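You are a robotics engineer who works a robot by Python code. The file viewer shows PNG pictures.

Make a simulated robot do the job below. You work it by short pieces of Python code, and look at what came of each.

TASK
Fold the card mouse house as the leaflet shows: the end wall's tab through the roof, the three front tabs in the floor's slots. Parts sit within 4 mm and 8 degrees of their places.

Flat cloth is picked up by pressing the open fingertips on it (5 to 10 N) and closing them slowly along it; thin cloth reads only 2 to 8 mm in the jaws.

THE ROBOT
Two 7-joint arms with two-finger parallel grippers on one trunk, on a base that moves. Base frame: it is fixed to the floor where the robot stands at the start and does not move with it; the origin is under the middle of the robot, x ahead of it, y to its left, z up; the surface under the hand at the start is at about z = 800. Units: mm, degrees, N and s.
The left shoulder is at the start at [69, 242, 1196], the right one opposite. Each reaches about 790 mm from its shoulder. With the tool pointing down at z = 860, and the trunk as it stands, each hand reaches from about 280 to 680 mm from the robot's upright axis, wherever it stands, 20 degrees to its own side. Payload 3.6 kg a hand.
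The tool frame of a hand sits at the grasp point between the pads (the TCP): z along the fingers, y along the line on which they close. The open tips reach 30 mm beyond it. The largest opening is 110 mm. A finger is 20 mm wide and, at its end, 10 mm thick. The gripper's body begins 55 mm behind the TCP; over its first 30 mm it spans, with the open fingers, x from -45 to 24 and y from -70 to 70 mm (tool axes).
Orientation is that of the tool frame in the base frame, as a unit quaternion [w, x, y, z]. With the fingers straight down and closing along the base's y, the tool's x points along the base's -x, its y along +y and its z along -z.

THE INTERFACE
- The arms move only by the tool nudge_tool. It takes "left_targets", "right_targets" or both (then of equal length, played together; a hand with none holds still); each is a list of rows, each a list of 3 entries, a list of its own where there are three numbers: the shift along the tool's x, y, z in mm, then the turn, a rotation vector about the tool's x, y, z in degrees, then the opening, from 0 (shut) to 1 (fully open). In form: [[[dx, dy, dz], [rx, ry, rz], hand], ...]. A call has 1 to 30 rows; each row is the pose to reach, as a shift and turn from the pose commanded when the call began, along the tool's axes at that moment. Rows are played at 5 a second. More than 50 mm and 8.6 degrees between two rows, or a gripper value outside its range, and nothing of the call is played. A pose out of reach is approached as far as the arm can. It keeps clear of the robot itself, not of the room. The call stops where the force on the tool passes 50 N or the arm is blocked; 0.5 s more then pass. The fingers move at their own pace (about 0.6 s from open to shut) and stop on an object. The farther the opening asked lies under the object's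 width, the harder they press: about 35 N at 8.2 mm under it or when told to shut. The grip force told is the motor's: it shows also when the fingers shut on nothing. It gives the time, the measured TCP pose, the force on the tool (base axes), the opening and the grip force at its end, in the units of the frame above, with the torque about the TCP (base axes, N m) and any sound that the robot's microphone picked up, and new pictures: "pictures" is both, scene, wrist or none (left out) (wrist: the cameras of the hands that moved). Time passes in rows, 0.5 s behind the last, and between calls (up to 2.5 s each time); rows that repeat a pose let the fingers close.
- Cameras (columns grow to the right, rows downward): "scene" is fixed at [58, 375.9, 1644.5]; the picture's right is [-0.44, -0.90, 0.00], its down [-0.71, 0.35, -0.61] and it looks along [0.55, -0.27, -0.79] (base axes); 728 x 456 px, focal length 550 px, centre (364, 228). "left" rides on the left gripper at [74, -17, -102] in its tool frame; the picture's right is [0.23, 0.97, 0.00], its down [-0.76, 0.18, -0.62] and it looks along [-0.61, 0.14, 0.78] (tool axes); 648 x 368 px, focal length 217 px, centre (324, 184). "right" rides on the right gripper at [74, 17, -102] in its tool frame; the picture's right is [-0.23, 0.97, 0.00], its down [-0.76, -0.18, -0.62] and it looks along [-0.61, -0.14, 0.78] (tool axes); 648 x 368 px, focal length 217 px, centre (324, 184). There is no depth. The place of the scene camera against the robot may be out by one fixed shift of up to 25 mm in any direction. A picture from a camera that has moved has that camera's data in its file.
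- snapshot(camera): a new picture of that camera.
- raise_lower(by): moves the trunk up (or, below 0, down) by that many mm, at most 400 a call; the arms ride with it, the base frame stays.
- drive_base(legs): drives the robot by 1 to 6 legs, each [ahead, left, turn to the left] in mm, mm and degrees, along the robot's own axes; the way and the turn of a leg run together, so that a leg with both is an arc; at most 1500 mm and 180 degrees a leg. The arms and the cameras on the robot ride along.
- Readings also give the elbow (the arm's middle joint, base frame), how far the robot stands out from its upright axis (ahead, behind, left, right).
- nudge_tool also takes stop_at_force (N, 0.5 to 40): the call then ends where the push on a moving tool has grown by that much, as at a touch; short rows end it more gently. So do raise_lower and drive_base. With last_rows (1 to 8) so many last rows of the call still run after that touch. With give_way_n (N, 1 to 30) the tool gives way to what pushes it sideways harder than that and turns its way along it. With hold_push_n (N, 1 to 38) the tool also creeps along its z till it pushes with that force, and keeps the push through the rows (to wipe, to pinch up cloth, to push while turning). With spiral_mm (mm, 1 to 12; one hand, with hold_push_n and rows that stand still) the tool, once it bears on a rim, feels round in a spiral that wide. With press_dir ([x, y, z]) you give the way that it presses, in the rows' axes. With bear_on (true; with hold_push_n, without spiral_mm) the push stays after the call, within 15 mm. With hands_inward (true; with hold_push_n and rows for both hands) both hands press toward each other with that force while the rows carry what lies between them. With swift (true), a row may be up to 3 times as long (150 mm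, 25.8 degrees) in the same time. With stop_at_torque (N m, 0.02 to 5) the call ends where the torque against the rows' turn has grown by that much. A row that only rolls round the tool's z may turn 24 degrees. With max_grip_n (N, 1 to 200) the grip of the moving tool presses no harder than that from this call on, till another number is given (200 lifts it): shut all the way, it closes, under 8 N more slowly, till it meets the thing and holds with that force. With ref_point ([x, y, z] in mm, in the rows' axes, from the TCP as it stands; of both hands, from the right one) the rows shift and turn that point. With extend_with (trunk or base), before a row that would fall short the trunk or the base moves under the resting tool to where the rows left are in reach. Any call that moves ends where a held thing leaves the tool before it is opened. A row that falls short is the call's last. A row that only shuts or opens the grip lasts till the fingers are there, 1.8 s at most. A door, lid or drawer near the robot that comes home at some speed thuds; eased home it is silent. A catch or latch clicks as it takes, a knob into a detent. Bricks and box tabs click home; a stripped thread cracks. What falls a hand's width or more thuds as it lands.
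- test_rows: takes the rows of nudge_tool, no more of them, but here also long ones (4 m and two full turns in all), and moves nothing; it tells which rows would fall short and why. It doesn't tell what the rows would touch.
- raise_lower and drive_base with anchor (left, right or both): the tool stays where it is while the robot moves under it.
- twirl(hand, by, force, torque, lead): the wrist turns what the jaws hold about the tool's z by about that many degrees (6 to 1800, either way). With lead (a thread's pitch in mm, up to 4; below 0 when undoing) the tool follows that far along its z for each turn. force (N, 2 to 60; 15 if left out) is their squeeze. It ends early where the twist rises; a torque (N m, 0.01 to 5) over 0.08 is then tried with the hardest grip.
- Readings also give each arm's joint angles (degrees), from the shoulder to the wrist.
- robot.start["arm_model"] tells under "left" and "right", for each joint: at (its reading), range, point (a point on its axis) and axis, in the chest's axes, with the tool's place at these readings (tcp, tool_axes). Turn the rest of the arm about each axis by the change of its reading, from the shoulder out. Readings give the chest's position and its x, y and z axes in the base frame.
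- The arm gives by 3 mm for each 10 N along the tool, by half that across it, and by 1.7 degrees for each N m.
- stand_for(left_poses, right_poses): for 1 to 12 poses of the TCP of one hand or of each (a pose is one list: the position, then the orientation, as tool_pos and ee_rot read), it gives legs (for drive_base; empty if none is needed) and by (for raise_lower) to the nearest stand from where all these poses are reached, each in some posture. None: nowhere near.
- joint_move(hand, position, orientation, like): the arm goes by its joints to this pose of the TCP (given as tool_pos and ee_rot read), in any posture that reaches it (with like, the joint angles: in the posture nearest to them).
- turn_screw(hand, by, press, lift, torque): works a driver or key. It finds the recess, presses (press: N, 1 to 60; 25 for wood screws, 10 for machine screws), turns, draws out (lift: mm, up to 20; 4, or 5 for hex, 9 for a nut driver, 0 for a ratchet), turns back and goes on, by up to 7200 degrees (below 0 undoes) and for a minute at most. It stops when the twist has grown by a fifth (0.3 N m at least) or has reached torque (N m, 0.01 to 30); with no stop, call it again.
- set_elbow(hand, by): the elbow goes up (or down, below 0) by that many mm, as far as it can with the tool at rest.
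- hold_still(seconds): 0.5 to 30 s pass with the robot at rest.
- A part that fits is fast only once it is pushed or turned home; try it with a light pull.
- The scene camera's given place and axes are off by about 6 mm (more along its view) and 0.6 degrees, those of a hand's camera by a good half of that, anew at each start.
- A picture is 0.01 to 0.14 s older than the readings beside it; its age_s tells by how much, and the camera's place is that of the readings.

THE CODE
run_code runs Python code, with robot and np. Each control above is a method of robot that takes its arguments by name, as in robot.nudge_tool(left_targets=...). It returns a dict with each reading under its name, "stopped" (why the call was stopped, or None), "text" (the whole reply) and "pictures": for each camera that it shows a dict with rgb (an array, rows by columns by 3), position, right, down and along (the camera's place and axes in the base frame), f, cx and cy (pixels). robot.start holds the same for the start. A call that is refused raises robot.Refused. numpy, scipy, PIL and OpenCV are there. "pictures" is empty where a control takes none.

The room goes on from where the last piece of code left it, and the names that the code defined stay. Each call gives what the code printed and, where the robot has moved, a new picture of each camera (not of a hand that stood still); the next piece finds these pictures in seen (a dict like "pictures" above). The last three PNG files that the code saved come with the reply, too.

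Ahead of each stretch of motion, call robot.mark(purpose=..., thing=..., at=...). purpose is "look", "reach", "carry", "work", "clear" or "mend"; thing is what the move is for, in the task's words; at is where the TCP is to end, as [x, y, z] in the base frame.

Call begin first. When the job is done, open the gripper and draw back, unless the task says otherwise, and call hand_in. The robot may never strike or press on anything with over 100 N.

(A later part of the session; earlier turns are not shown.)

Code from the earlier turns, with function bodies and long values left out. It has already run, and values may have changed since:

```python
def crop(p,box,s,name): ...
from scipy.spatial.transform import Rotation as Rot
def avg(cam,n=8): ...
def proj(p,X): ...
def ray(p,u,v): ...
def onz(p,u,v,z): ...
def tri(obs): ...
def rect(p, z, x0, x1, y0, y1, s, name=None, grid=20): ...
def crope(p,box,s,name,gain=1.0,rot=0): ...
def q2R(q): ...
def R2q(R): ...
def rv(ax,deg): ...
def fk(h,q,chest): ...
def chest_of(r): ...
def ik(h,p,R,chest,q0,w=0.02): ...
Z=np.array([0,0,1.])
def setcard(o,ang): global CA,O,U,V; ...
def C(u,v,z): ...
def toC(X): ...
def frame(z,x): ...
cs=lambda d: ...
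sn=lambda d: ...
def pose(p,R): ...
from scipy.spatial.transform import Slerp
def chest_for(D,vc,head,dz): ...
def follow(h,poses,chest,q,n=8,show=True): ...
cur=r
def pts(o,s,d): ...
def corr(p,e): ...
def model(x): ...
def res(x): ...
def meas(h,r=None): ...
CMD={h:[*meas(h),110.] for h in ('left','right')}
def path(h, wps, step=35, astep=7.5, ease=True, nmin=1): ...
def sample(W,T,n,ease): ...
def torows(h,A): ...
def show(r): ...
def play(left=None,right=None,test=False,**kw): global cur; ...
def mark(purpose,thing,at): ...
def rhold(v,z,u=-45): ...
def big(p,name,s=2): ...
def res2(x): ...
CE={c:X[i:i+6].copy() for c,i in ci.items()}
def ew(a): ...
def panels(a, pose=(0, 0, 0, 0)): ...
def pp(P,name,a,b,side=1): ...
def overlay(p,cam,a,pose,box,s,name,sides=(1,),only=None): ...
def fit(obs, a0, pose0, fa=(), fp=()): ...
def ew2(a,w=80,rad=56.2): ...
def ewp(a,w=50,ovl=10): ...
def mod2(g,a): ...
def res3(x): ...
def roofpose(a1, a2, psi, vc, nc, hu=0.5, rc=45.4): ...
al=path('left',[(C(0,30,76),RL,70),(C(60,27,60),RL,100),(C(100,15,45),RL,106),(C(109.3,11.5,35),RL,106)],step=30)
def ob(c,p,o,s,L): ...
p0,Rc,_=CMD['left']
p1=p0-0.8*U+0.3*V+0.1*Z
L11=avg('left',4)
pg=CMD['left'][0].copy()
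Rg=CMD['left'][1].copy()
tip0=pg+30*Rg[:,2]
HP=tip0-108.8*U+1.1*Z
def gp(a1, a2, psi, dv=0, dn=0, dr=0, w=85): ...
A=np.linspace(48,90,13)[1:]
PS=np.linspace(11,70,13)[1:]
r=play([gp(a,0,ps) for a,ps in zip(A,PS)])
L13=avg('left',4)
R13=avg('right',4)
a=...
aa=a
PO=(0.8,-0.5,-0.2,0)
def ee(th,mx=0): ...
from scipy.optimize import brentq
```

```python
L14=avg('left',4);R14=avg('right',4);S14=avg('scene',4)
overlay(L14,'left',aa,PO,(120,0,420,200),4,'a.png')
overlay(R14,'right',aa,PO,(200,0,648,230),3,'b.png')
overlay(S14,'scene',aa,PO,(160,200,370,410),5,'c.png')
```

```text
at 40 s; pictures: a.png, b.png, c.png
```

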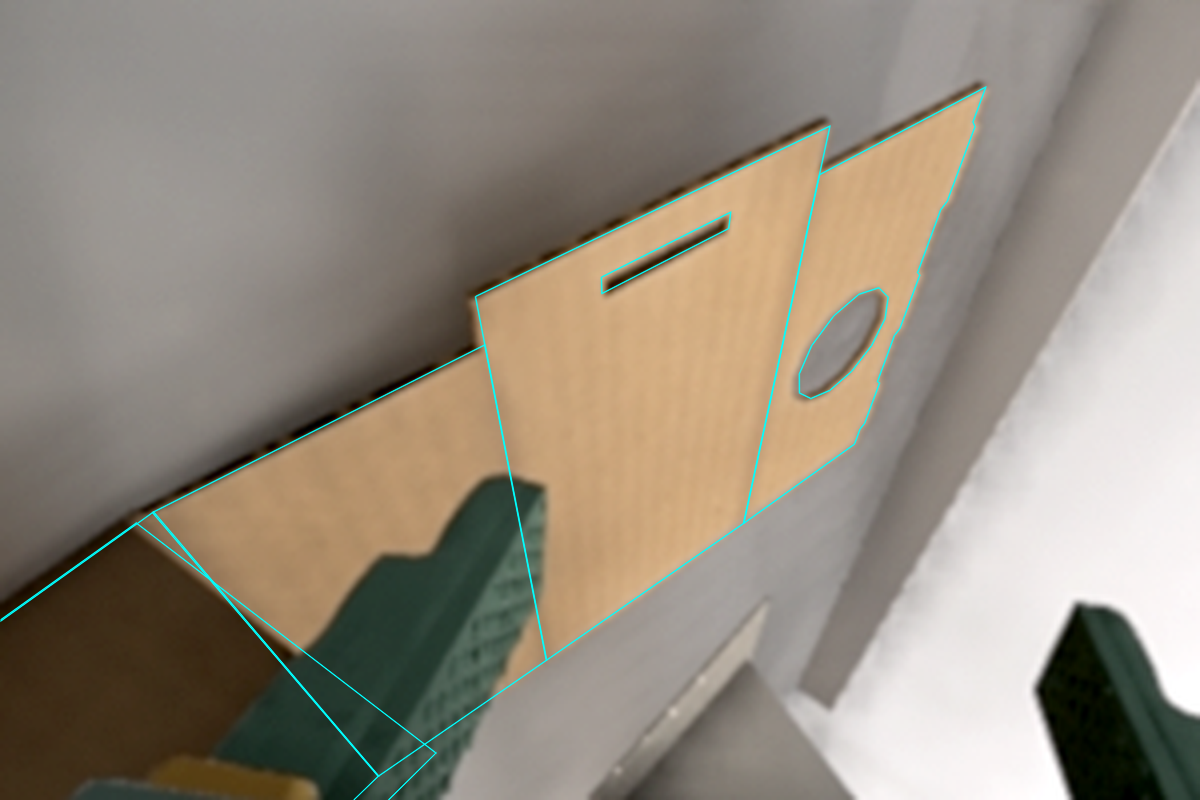

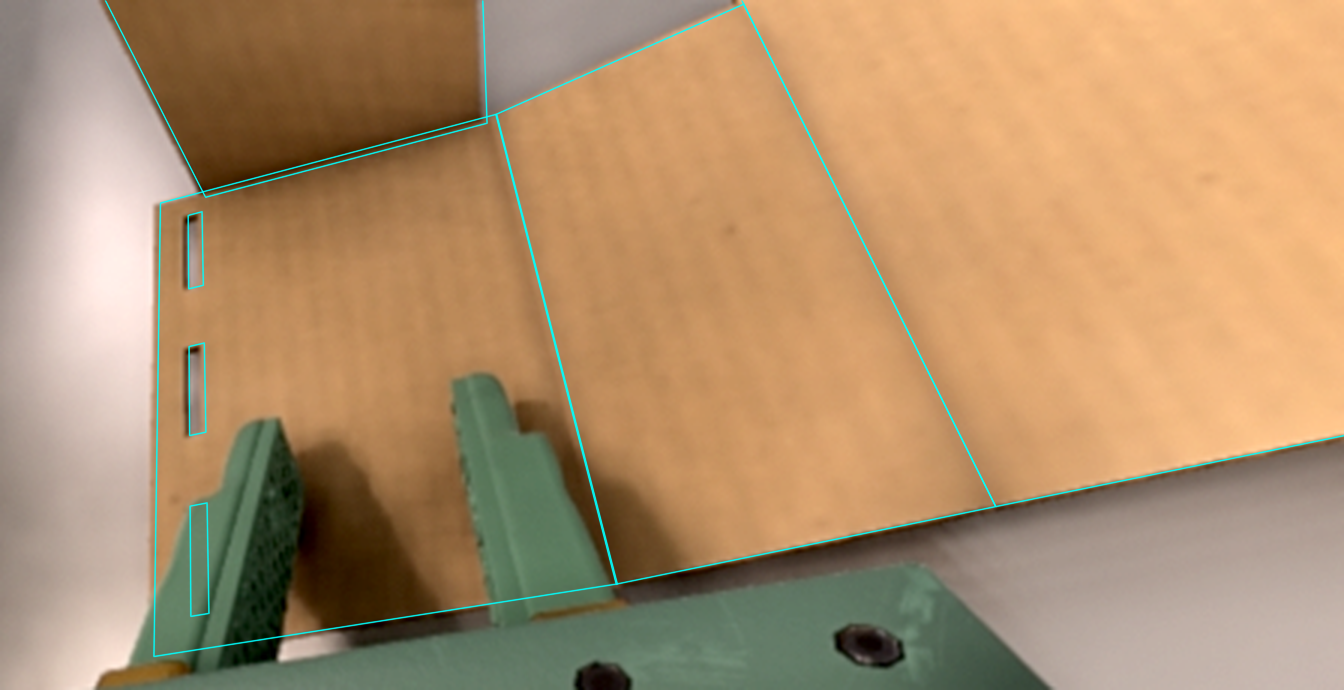

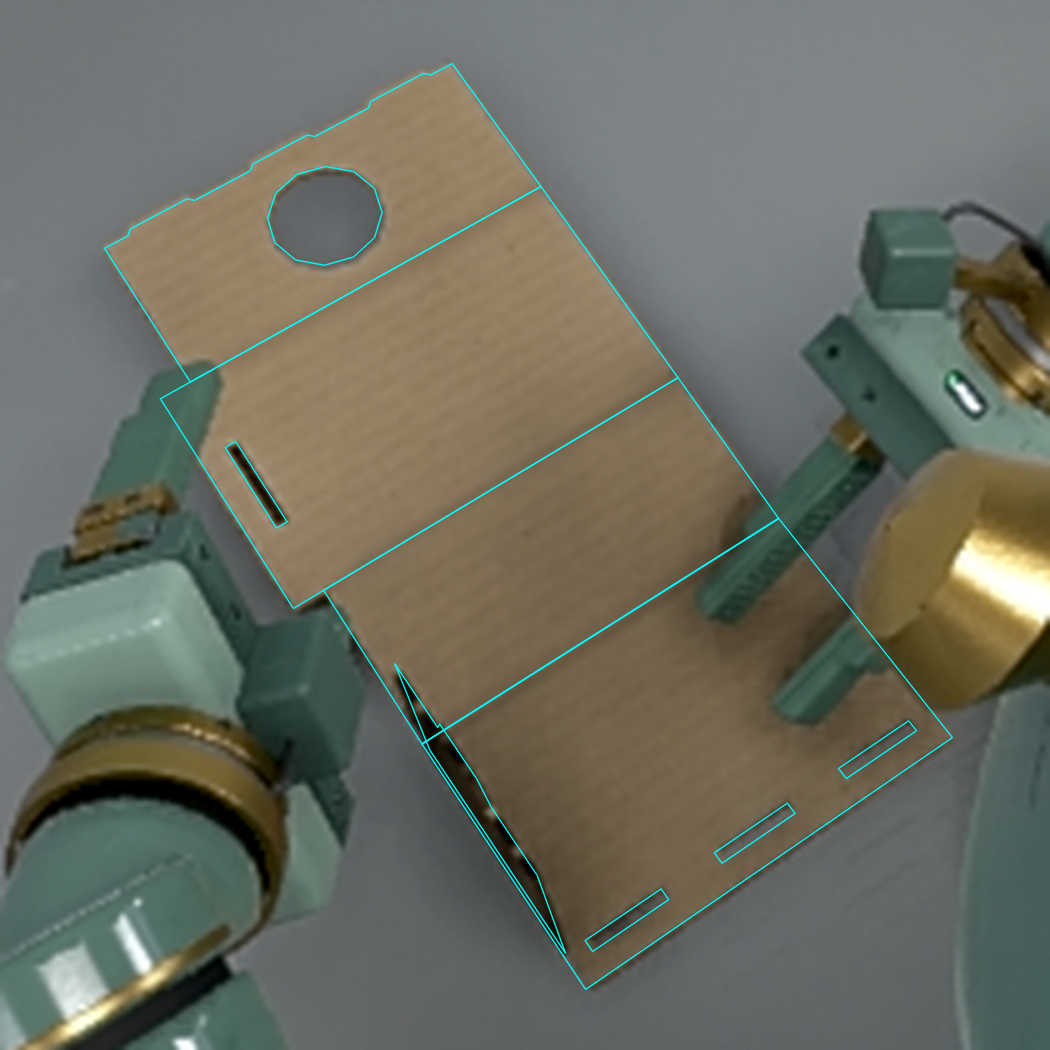

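```python
def rp(a1,a2,psi,back=0,w=102,dv=0,dn=0,dr=0):
    p,R=roofpose(a1,a2,psi,4.6+dv,-3.2+dn,hu=0.9,rc=45.4+dr);return p-back*R[:,2],R,w
def clear(A):
    for p,R,w in A:
        body=np.array([toC(p+R@[x,y,z]) for x in(-45,24) for y in(-70,70) for z in(-55,-85)])
        tips=np.array([toC(p+R@[x,y*(w/2+10),30]) for x in(-10,10) for y in(-1,1)])
        print('tip',toC(p+30*R[:,2]).round(),'tipminz %.1f body minz %.0f minv %.0f'%(tips[:,2].min(),body[:,2].min(),body[:,1].min()),'cam',toC(p+R@[80,-19,-110]).round(),'wrist',toC(p+R@[0,0,-190]).round())
al=[rp(54,0,32,6,95),rp(47,0,35,7),rp(40,0,38,7),rp(33,0,41,7),rp(26,0,43,7),rp(19,0,44.5,6),rp(13.5,0,45,5),rp(10.7,0,45,4)]
clear(al+[rp(10.7,0,45)])
mark('mend','roof overhang',rp(10.7,0,45)[0])
r=play(al,max_grip_n=20)
L15=avg('left',4);R15=avg('right',4)
overlay(L15,'left',aa,PO,(200,90,480,230),5,'a.png',only=['roof'])
crope(L15,(200,90,480,230),5,'b.png',gain=.8)
```

```text
tip [63.  8. 90.] tipminz 40.6 body minz 68 minv 15 cam [-10. 150. 120.] wrist [-88. 124. 200.]
tip [73.  9. 82.] tipminz 33.9 body minz 69 minv 21 cam [ 10. 154. 115.] wrist [-59. 135. 205.]
tip [83.  9. 73.] tipminz 28.9 body minz 68 minv 26 cam [ 29. 158. 107.] wrist [-29. 144. 206.]
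tip [91.  9. 62.] tipminz 23.4 body minz 65 minv 31 cam [ 46. 161.  96.] wrist [  1. 154. 201.]
tip [98.  9. 51.] tipminz 17.6 body minz 61 minv 34 cam [ 60. 163.  85.] wrist [ 27. 159. 195.]
tip [103.   9.  38.] tipminz 11.1 body minz 56 minv 36 cam [ 71. 164.  73.] wrist [ 52. 163. 186.]
tip [107.   8.  27.] tipminz 5.7 body minz 52 minv 36 cam [ 78. 164.  64.] wrist [ 70. 164. 178.]
tip [108.   7.  21.] tipminz 2.7 body minz 50 minv 36 cam [ 81. 163.  59.] wrist [ 79. 163. 174.]
tip [108.   5.  18.] tipminz -0.1 body minz 48 minv 33 cam [ 82. 160.  56.] wrist [ 80. 160. 171.]
t 41.9 stopped: None
  left tcp [103.4  29.5  42.7] tip [107.2   8.2  21.9] err [-0.5  0.9  0.9] [-0.2  0.1 -0.3] F [ 0.4  0.2 -0.6] M [-0.02  0.02 -0.02] w 101.8 0.0 q [ 67.  27. -75.  59. 125. -58. -67.]
  right tcp [ -44.  -126.7   26.3] tip [ -44.  -101.    10.9] err [ 0.1 -0.7  2.4] [0. 0. 0.] F [ 0.  -0.4 14.6] M [ 0.29  0.07 -0.02] w 36.2 0.0 q [ 60.  40. -86.  87. 138. -42. 107.]
  > left joints allow a turn about the tool's z of: [110.0, -260.0]
at 42 s; pictures: scene, left, a.png, b.png
```

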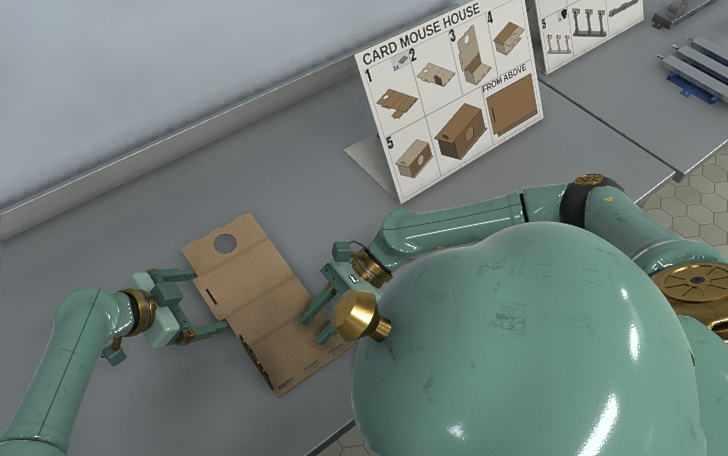

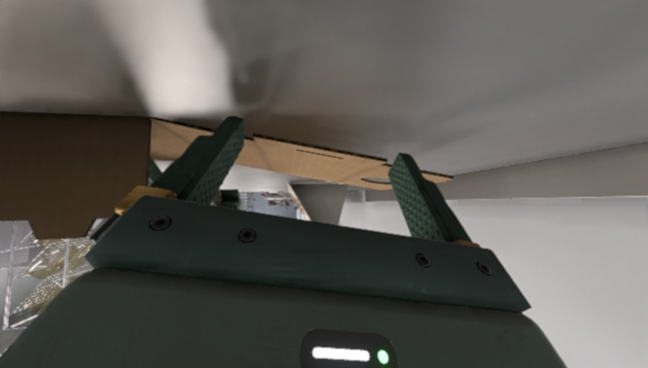

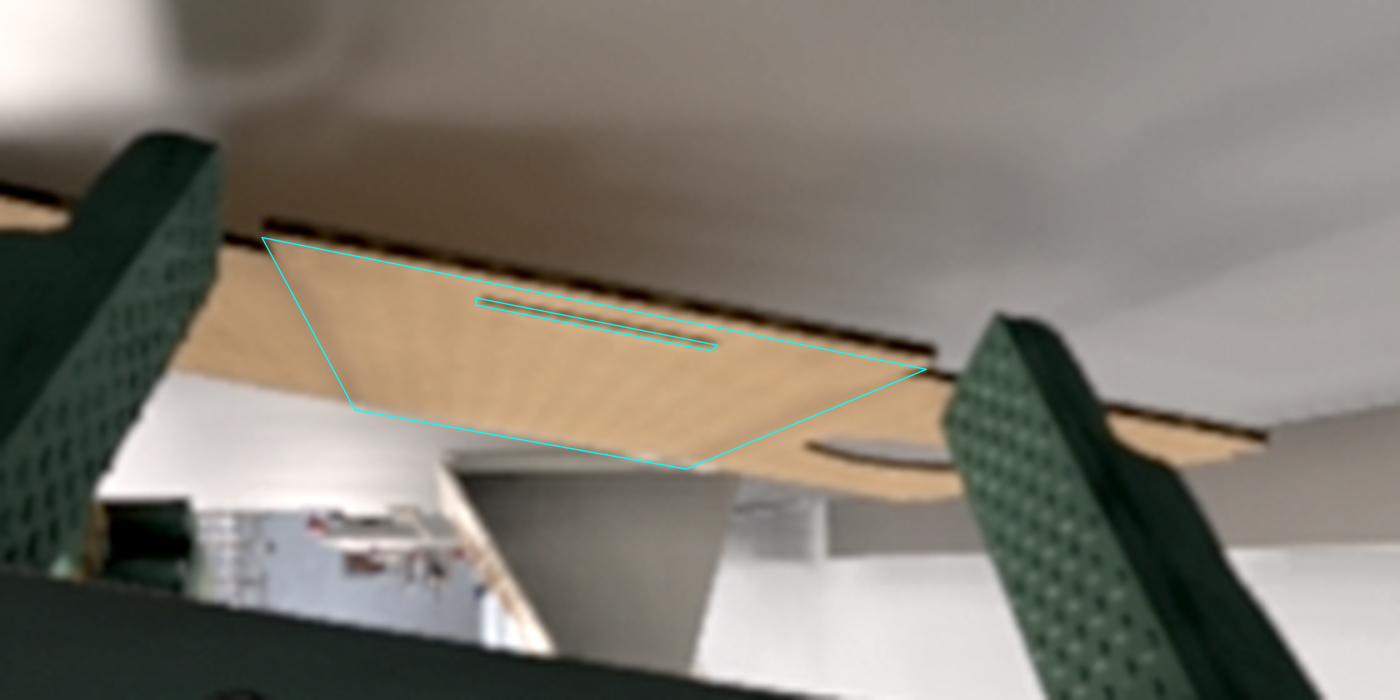

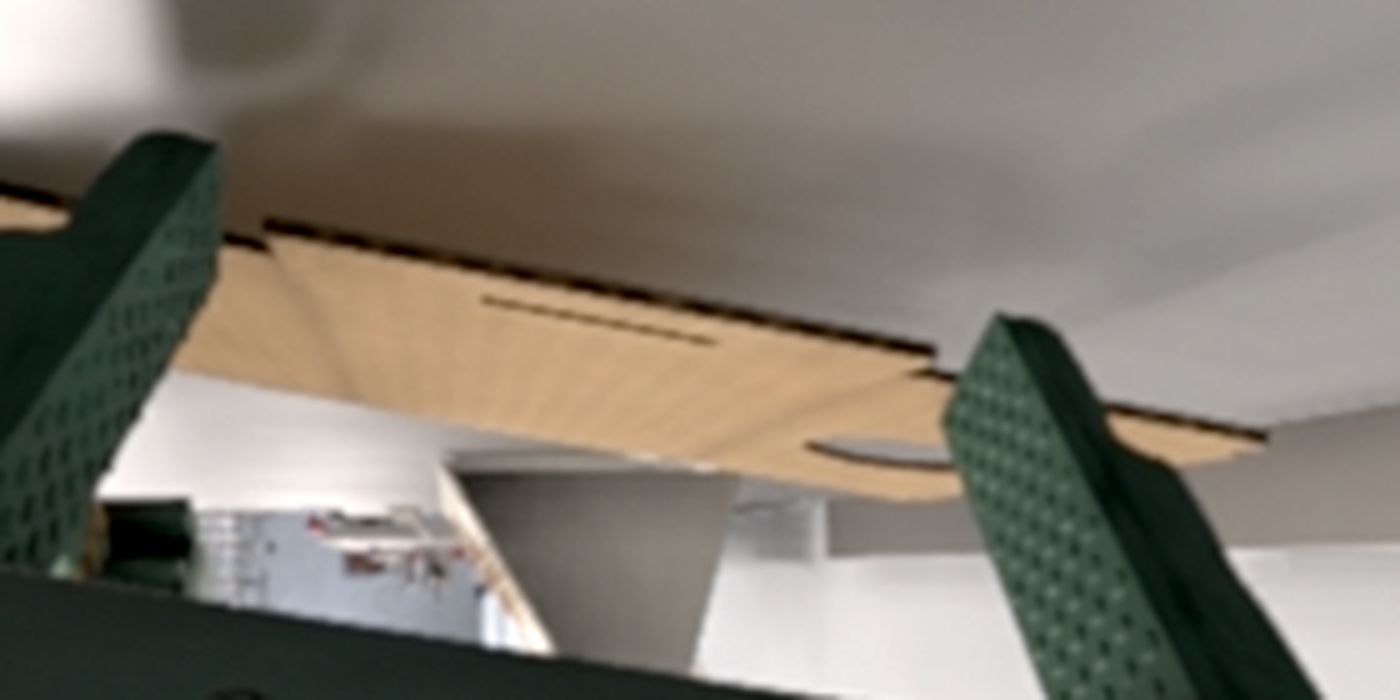

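```python
a,po=fit(ob('left',L15,(200,90),5,[('roof',0,11.3,1,265,232),('roof',90.7,11.3,1,936,359),('roof',0,0,1,271,253),('roof',90.7,0,1,908,375),('front',61.7,0,1,1268,444),('front',61.7,-140,1,912,503)])+ob('left',L15,(0,0),1,[('end',1,-2.9,-1,151,118.5)]),aa,PO,fa=(1,2),fp=(0,3))
tp,tR=meas('left');qc=L15['position'];tp2=qc-tR@np.array([74,-17,-102.]);print('reading bias',tR.T@(tp2-tp))
P=panels(a,po)
for k in ((0,11.3),(0,0),(90.7,11.3),(90.7,0)): print(k,(tR.T@(pp(P,'roof',*k,0)-tp2)).round(1))
seq=[(10.7,0,45),(25,0,45),(40,0,45),(55,0,45),(70,0,45),(82,0,48),(90,0,58),(90,18,76),(90,40,90),(90,65,93),(90,90,93)]
S=np.array(seq,float);Sf=np.array([np.interp(np.linspace(0,10,30),np.arange(11),S[:,i]) for i in range(3)]).T
t=play([rp(*x) for x in Sf],test=True)
q=follow('left',[rp(*x)[:2] for x in seq],chest_of(cur),cur['left_joint angles'],n=4)
clear([rp(*x) for x in seq])
```

```text
angles [89.5 11.7 -1.3 -0.8] pose [ 1.9 -0.5 -0.2 -2. ] res [ 0.9 -0.3 -0.7  0.5  2.2  0.6 -1.8  0.1 -0.6 -0.4 -2.6 -0.8  0.5  0.1]
reading bias [1.3505668  0.33454576 1.20637561]
(0, 11.3) [  1.5 -44.6  28.6]
(0, 0) [ -6.5 -44.6  36.6]
(90.7, 11.3) [ 1.9 46.1 28.9]
(90.7, 0) [-6.1 46.1 36.9]
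every row is in reach
   left [ 67.  26. -75.  58. 125. -58. -67.] err 0.0 max 0.0 elbow [-167.  289.  253.]
   left [ 65.  34. -76.  77. 108. -41. -66.] err 0.0 max 0.0 elbow [-188.  332.  254.]
   left [ 61.  41. -76.  91.  83. -28. -59.] err 0.0 max 0.0 elbow [-212.  362.  250.]
   left [ 47.  43. -64. 102.  54. -23. -52.] err 0.0 max 0.0 elbow [-254.  373.  215.]
   left [ 32.  41. -51. 108.  33. -17. -56.] err 0.0 max 0.0 elbow [-304.  370.  176.]
   left [ 25.  42. -49. 108.  23.  -3. -66.] err 0.0 max 0.0 elbow [-328.  372.  166.]
   left [ 35.  47. -63. 102.  15.  18. -68.] err 0.0 max 0.0 elbow [-302.  392.  197.]
   left [ 48.  46. -76.  87.  -8.  48. -73.] err 0.0 max 0.0 elbow [-260.  384.  221.]
   left [ 55.  43. -80.  80. -25.  62. -88.] err 0.0 max 0.0 elbow [-237.  374.  233.]
   left [  52.   44.  -76.   81.  -32.   62. -109.] err 0.0 max 0.0 elbow [-246.  375.  225.]
   left [  46.   42.  -71.   80.  -37.   62. -134.] err 0.0 max 0.0 elbow [-259.  371.  207.]
tip [108.   5.  18.] tipminz -0.1 body minz 48 minv 33 cam [ 82. 160.  56.] wrist [ 80. 160. 171.]
tip [101.   5.  44.] tipminz 12.0 body minz 54 minv 33 cam [ 66. 160.  75.] wrist [ 35. 160. 185.]
tip [86.  5. 69.] tipminz 24.0 body minz 57 minv 33 cam [ 44. 160.  89.] wrist [-14. 160. 188.]
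tip [66.  5. 88.] tipminz 34.4 body minz 56 minv 33 cam [ 20. 160.  97.] wrist [-62. 160. 178.]
tip [ 41.   5. 102.] tipminz 42.5 body minz 51 minv 33 cam [ -5. 160.  99.] wrist [-105.  160.  155.]
tip [ 19.   5. 108.] tipminz 47.0 body minz 45 minv 38 cam [-17. 162.  94.] wrist [-127.  168.  129.]
tip [  4.   5. 110.] tipminz 48.9 body minz 40 minv 53 cam [ -2. 166.  91.] wrist [-112.  191.  110.]
tip [-10.   5. 109.] tipminz 47.7 body minz 20 minv 76 cam [ 37. 160. 104.] wrist [-61. 218.  92.]
tip [-26.   5. 101.] tipminz 48.2 body minz 19 minv 90 cam [ 48. 145. 138.] wrist [-26. 225. 101.]
tip [-39.   5.  87.] tipminz 51.8 body minz 20 minv 88 cam [ 15. 140. 158.] wrist [-34. 224.  97.]
tip [-45.   5.  68.] tipminz 57.7 body minz 27 minv 88 cam [-26. 140. 155.] wrist [-45. 224.  79.]
at 42 s; pictures: scene
```

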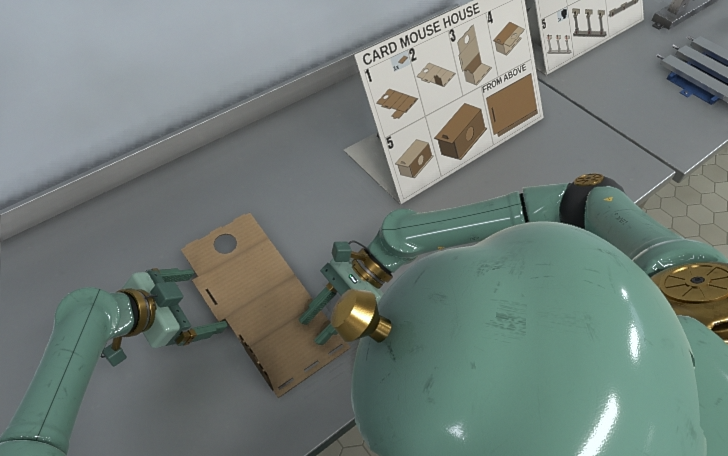

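```python
mark('mend','roof overhang',rp(10.7,0,45)[0])
r=play([rp(10.7,0,45,2.4,99,dv=-.4,dr=.1),rp(10.7,0,45,1,96,dv=-.7,dr=.2),rp(10.7,0,45,0,96,dv=-1,dr=.2)],stop_at_force=3)
L16=avg('left',4);S16=avg('scene',6)
crope(L16,(200,90,480,230),5,'b.png',gain=.8);crope(S16,(160,250,270,360),9,'a.png',gain=.8)
```

```text
t 42.8 stopped: None
  left tcp [104.4  27.4  39.5] tip [108.3   6.1  18.7] err [-0.3  2.6  0.5] [-0.1 -0.1 -0.2] F [-0.5 -0.7 -0.1] M [0.01 0.01 0.02] w 95.6 0.0 q [ 67.  26. -75.  58. 125. -58. -67.]
  right tcp [ -44.  -126.7   26.3] tip [ -43.9 -101.    10.9] err [ 0.1 -0.7  2.4] [ 0.1  0.  -0.2] F [ 1.4  1.1 15.4] M [ 0.3   0.08 -0.02] w 36.2 0.1 q [ 60.  40. -86.  87. 138. -42. 107.]
  > left joints allow a turn about the tool's z of: [110.0, -260.0]
at 43 s; pictures: scene, left, b.png, a.png
```

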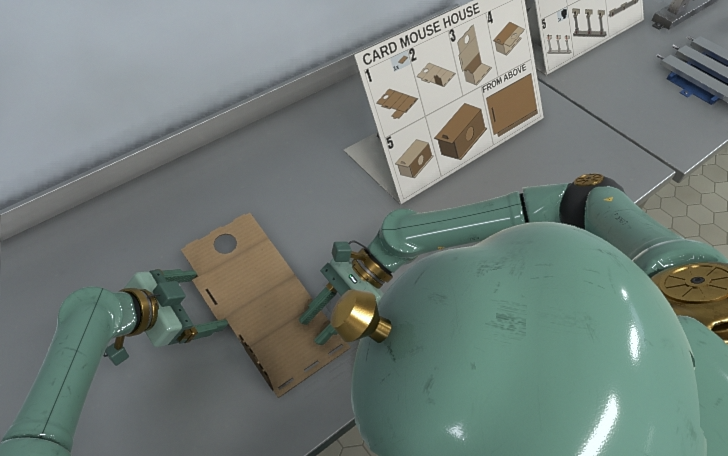

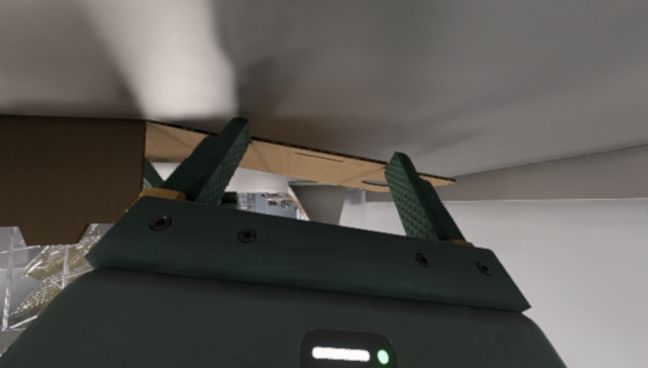

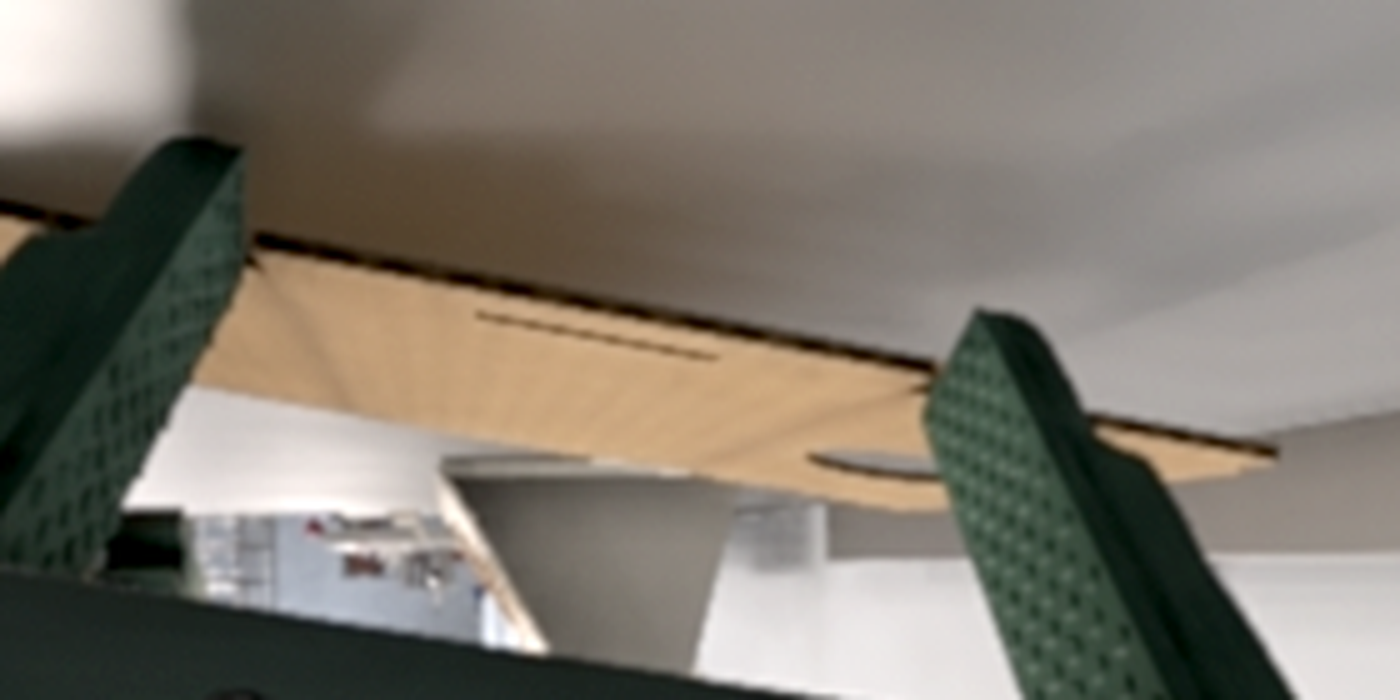

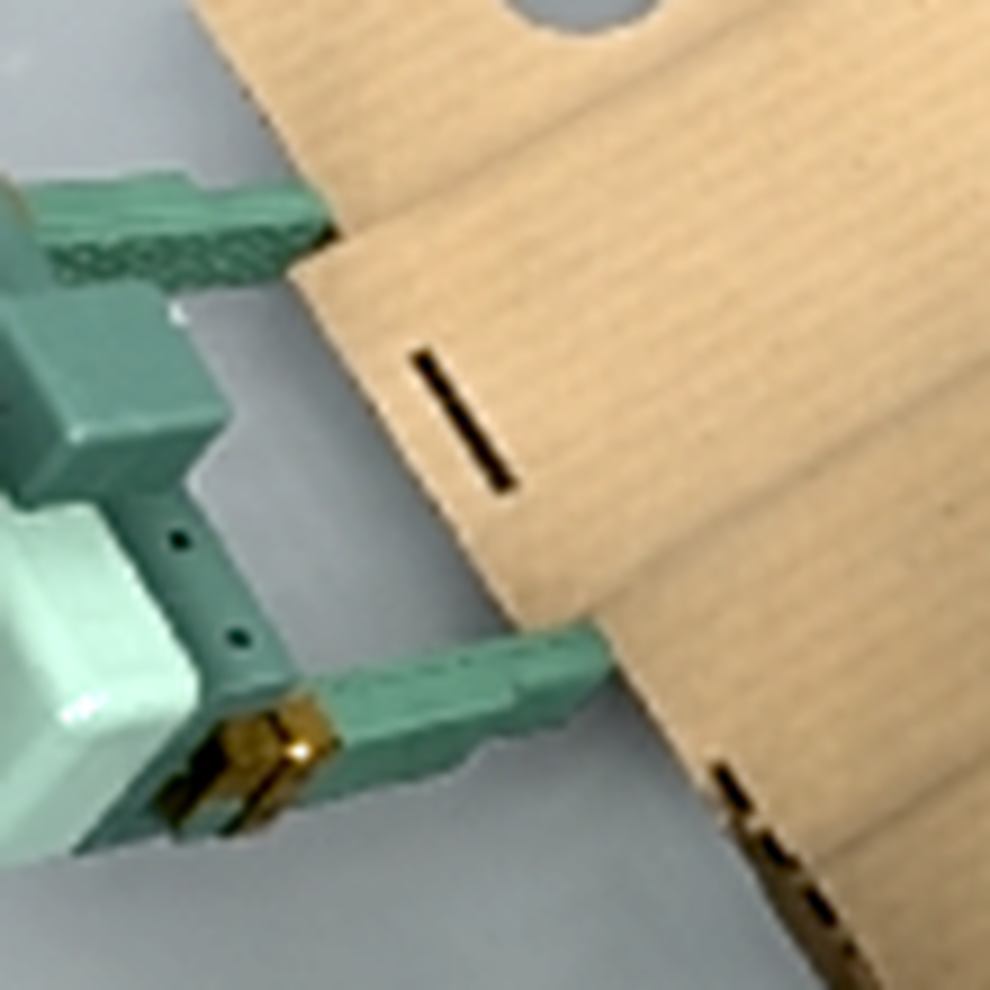

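```python
def intool(Lp,a,po):
    tp,tR=meas('left');tp2=Lp['position']-tR@np.array([74,-17,-102.]);P=panels(a,po)
    for k in ((0,11.3),(0,0),(90.7,11.3),(90.7,0)): print(k,(tR.T@(pp(P,'roof',*k,0)-tp2)).round(1))
mark('mend','roof overhang',rp(10.7,0,45)[0])
r=play([rp(10.7,0,45,0,96,dv=-2.2,dr=.4),rp(10.7,0,45,0,93,dv=-2.0,dr=.4),rp(10.7,0,45,0,82,dv=-2.0,dr=.4)],max_grip_n=20)
L17=avg('left',4);S17=avg('scene',6)
crope(L17,(200,90,480,230),5,'b.png',gain=.8);crope(S17,(160,250,270,360),9,'a.png',gain=.8)
tp,tR=meas('left');print(toC(L17['position']-tR@np.array([74,-17,-132.])),toC(L16['position']-tR@np.array([74,-17,-132.])))
```

```text
t 44.2 stopped: None
  left tcp [104.8  25.   38.1] tip [108.7   3.7  17.3] err [-0.1  1.1 -1. ] [-0.1 -0.1 -0.2] F [-0.8  1.1 -0.1] M [-0.03  0.04 -0.06] w 89.0 21.0 q [ 67.  26. -75.  59. 124. -58. -67.]
  right tcp [ -44.1 -126.7   26.3] tip [ -44.  -100.9   10.9] err [-0.  -0.7  2.4] [ 0.1  0.  -0.2] F [-0.2  0.6 14.2] M [ 0.34  0.05 -0.01] w 36.2 0.1 q [ 60.  40. -86.  87. 138. -42. 107.]
  > left joints allow a turn about the tool's z of: [110.0, -260.0]
[108.43930597   4.31382653  18.45488991] [107.73758465   6.30319507  18.95488991]
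at 44 s; pictures: scene, left, b.png, a.png
```

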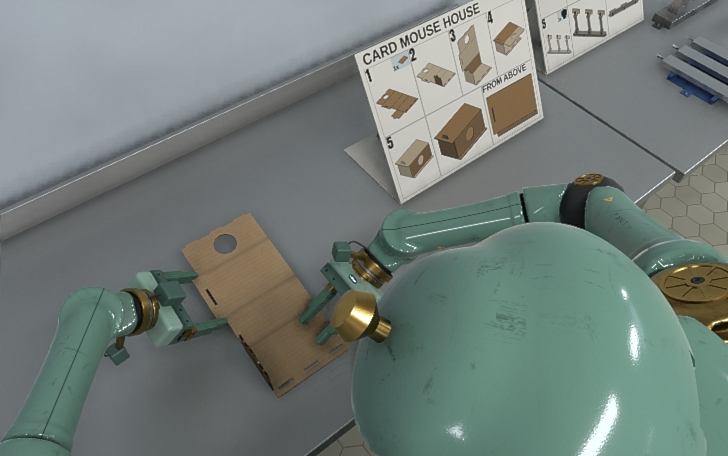

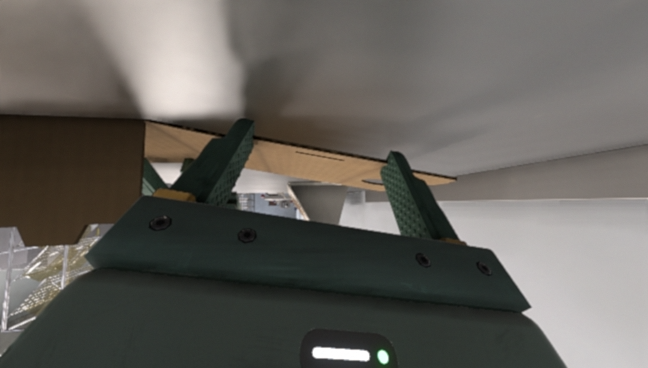

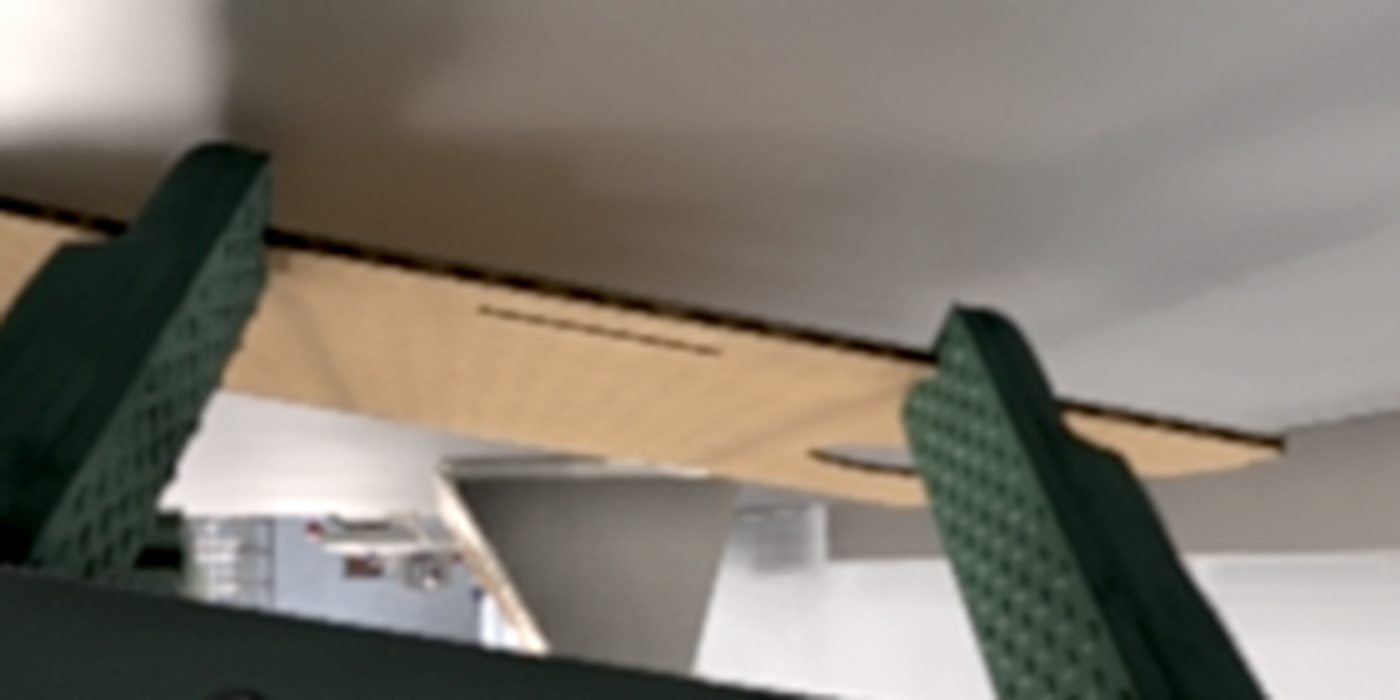

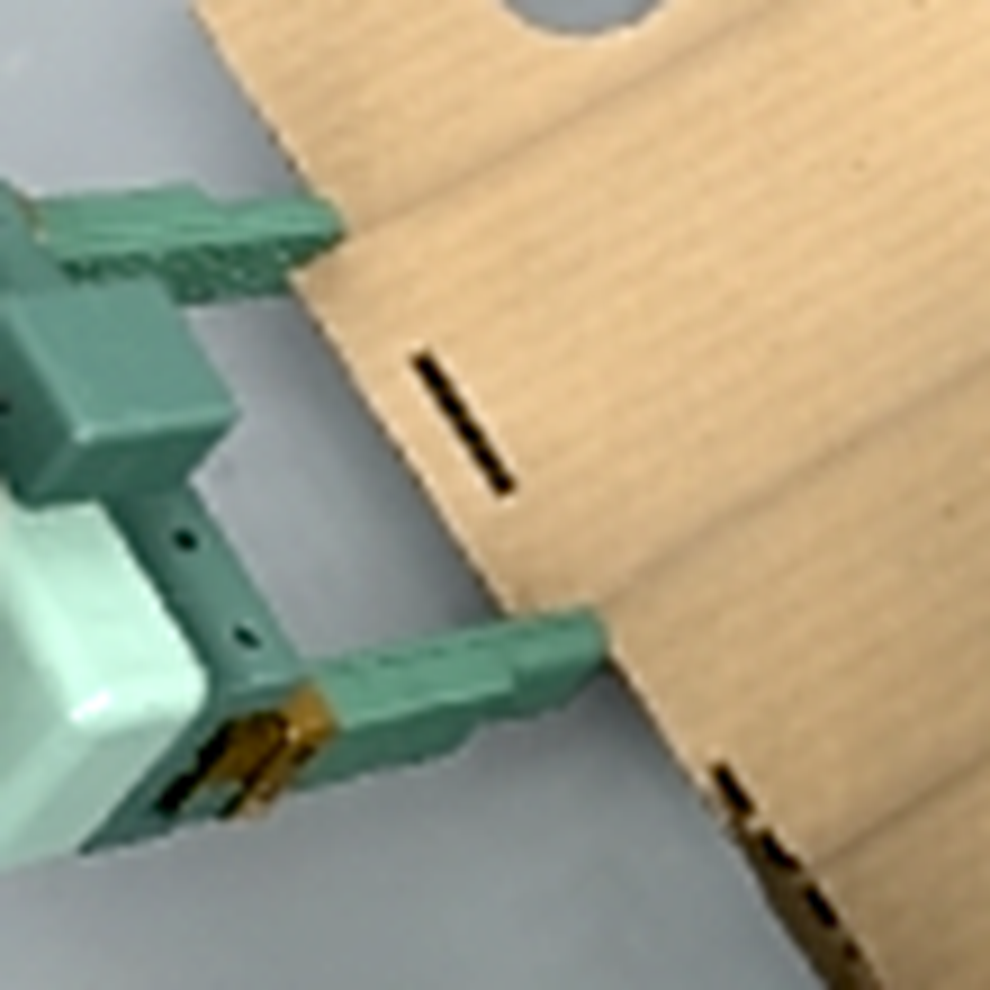

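```python
def toolcam(Lp):
    tp,tR=meas('left');q=corr(Lp,CE['left']);tp2=Lp['position']-tR@np.array([74,-17,-102.])
    q=dict(q);q['position']=tR.T@(q['position']-tp2)
    for k in('right','down','along'):q[k]=tR.T@q[k]
    return q
tc=toolcam(L17)
e1=onz(tc,200+268/5,90+246/5,22);e2=onz(tc,200+936/5,90+367/5,22);print(e1,e2)
xc=(e1[0]+e2[0])/2
# mid-plane corner, pivot 5 mm inward along the card
cm=np.array([xc+1.1*sn(45),0,22+1.1*cs(45)]);PIV=cm-5*np.array([cs(45),0,-sn(45)]);print(cm,PIV)
def gp(a1,a2,psi,du=0,dv=0,dz=0,w=82,piv=None):
    piv=PIV if piv is None else piv
    ph=a1+a2;e=cs(ph)*U+sn(ph)*Z;n=-sn(ph)*U+cs(ph)*Z
    c=C(0.9+du,-0.4+6.3+dv,1.1+dz)+63.4*(cs(a1)*U+sn(a1)*Z)+45.5*e
    R=frame(-(sn(psi)*V+cs(psi)*n),cs(psi)*V-sn(psi)*n)
    return c-R@piv,R,w
print(toC(gp(10,0,45)[0]),toC(meas('left')[0]),toC(CMD['left'][0]))
al=[gp(a,0,45) for a in (13,18,25,32,39,46,53,60,66,72,77,81)]
play(al,test=True)
if np.linalg.norm(gp(10,0,45)[0]-meas('left')[0])<2.5:
    mark('work','fold the back wall up',gp(90,0,58)[0])
    r=play(al)
    L18=avg('left',4);R18=avg('right',4);crope(L18,(200,90,480,230),5,'b.png',gain=.8)
    overlay(R18,'right',(90,81,0,0),PO,(200,0,648,230),3,'c.png')
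```

```text
[  1.55148465 -43.37706519  22.        ] [ 3.6558873  44.06633443 22.        ]
[ 3.38150343  0.         22.77781746] [-0.15403048  0.         26.31335137]
[104.93351874  24.61526518  38.22670217] [104.77928167  24.96061164  38.1       ] [104.85686687  23.81320344  39.0747986 ]
every row is in reach
t 46.9 stopped: None
  left tcp [ -0.2  27.6 112.5] tip [ 20.9   6.5 109.4] err [0.2 3.  0.9] [ 0.2 -0.7  0.3] F [1.5 3.2 0.8] M [ 0.07 -0.08  0.11] w 89.0 20.1 q [ 22.  40. -46. 110.  13.  -8. -55.]
  right tcp [ -44.  -126.4   26.3] tip [ -44.1 -100.6   10.9] err [ 0.  -0.4  2.4] [0.1 0.1 0. ] F [ 0.3 -0.4 14.9] M [ 0.3   0.1  -0.02] w 36.2 0.1 q [ 60.  40. -86.  87. 138. -42. 107.]
  > left joints allow a turn about the tool's z of: [250.0, -300.0]
at 47 s; pictures: scene, left, b.png, c.png
```

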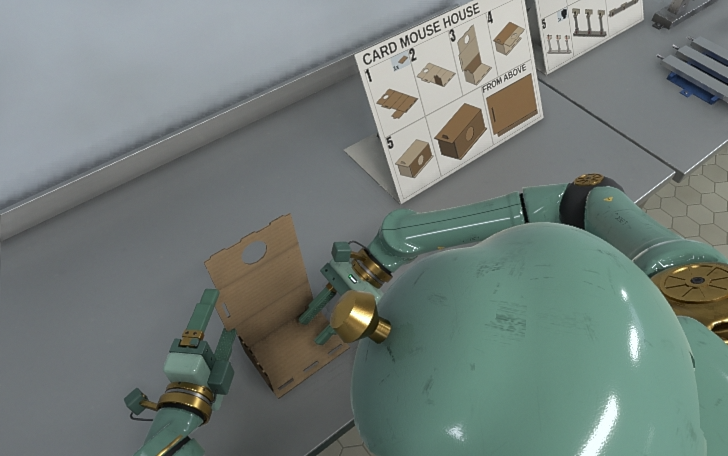

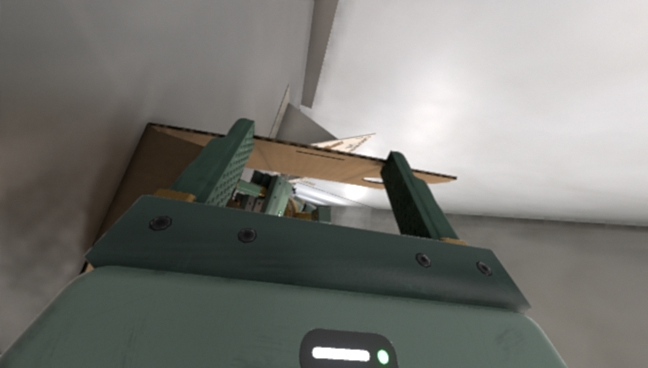

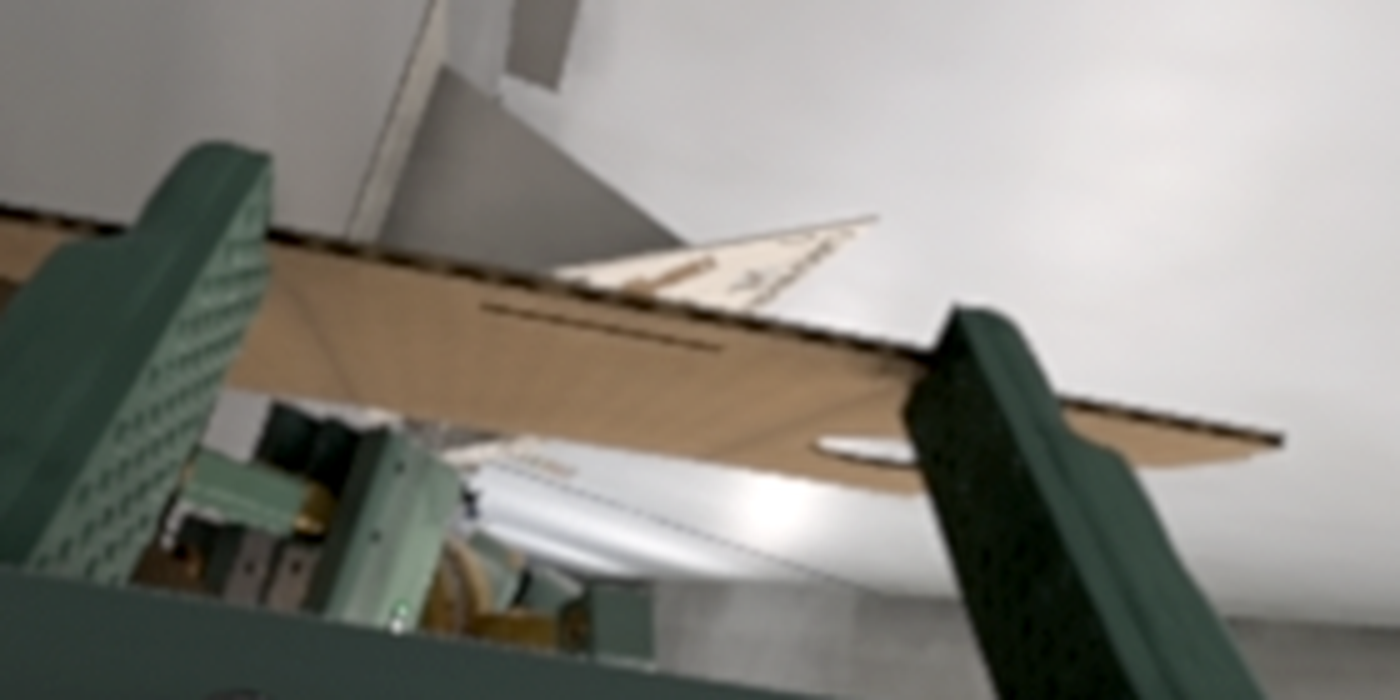

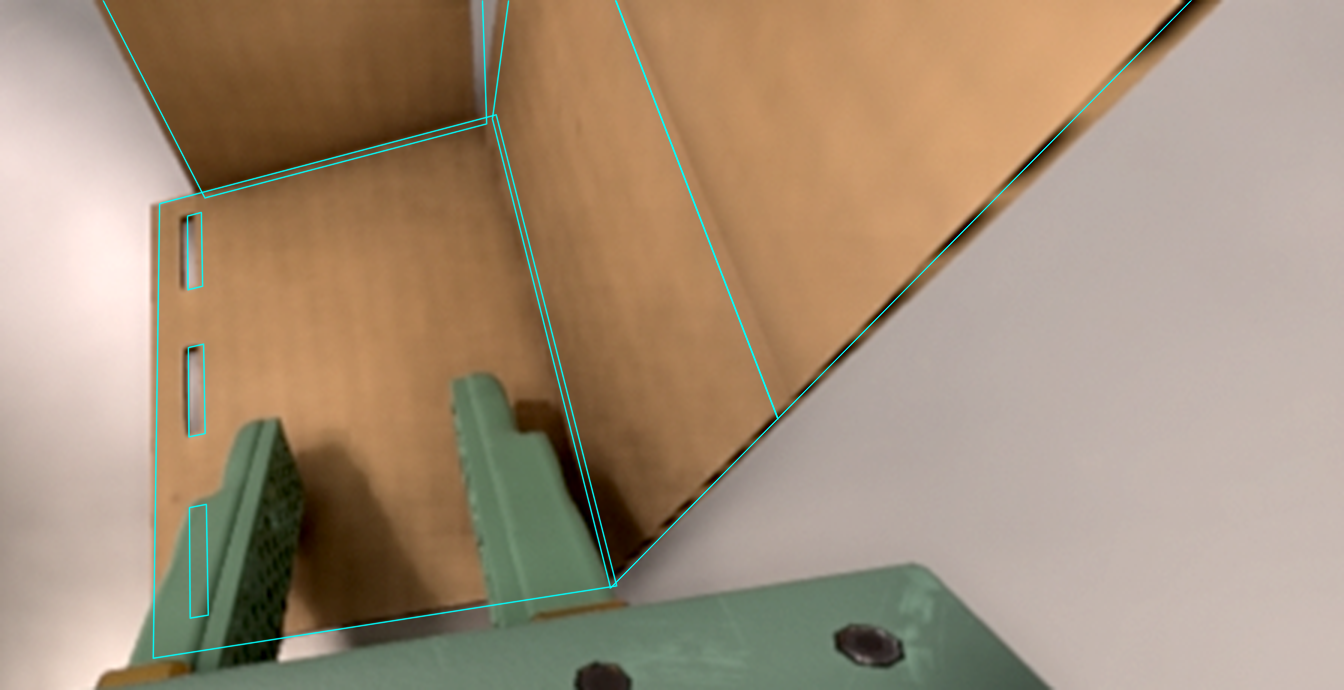

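```python
al=[gp(a,0,ps,dv=1.5,du=-.5) for a,ps in ((81.3,48),(81.6,53),(82,59),(82.2,65),(82.4,71),(82.6,77),(83,83),(84,89),(86,94),(88,97))]
play(al+[gp(89,a,97) for a in range(7,91,7)],test=True)
mark('work','fold the back wall up',al[-1][0])
r=play(al)
L19=avg('left',4);R19=avg('right',4);S19=avg('scene',4);crope(L19,(200,90,480,230),5,'b.png',gain=.8)
overlay(R19,'right',(90,88,0,0),PO,(200,0,648,230),3,'c.png')
overlay(S19,'scene',(90,88,0,0),PO,(170,210,370,410),5,'a.png')
```

```text
every row is in reach
t 49.3 stopped: None
  left tcp [  7.6  34.5 109.7] tip [  4.1   4.7 110. ] err [ 0.1  1.  -0.1] [-0.3 -0.2  0.3] F [ 0.8 -1.4  2.9] M [-0.11 -0.06  0.12] w 88.8 19.7 q [ 67.  36. -94.  65. -22.  79. -53.]
  right tcp [ -44.1 -126.8   26.3] tip [ -44.1 -101.    10.9] err [-0.1 -0.8  2.4] [ 0.1  0.  -0.2] F [-0.4 -0.5 14.7] M [0.33 0.06 0.02] w 36.2 0.0 q [ 60.  40. -86.  87. 138. -42. 107.]
  > left joints allow a turn about the tool's z of: [130.0, -250.0]
at 49 s; pictures: scene, left, b.png, c.png, a.png
```

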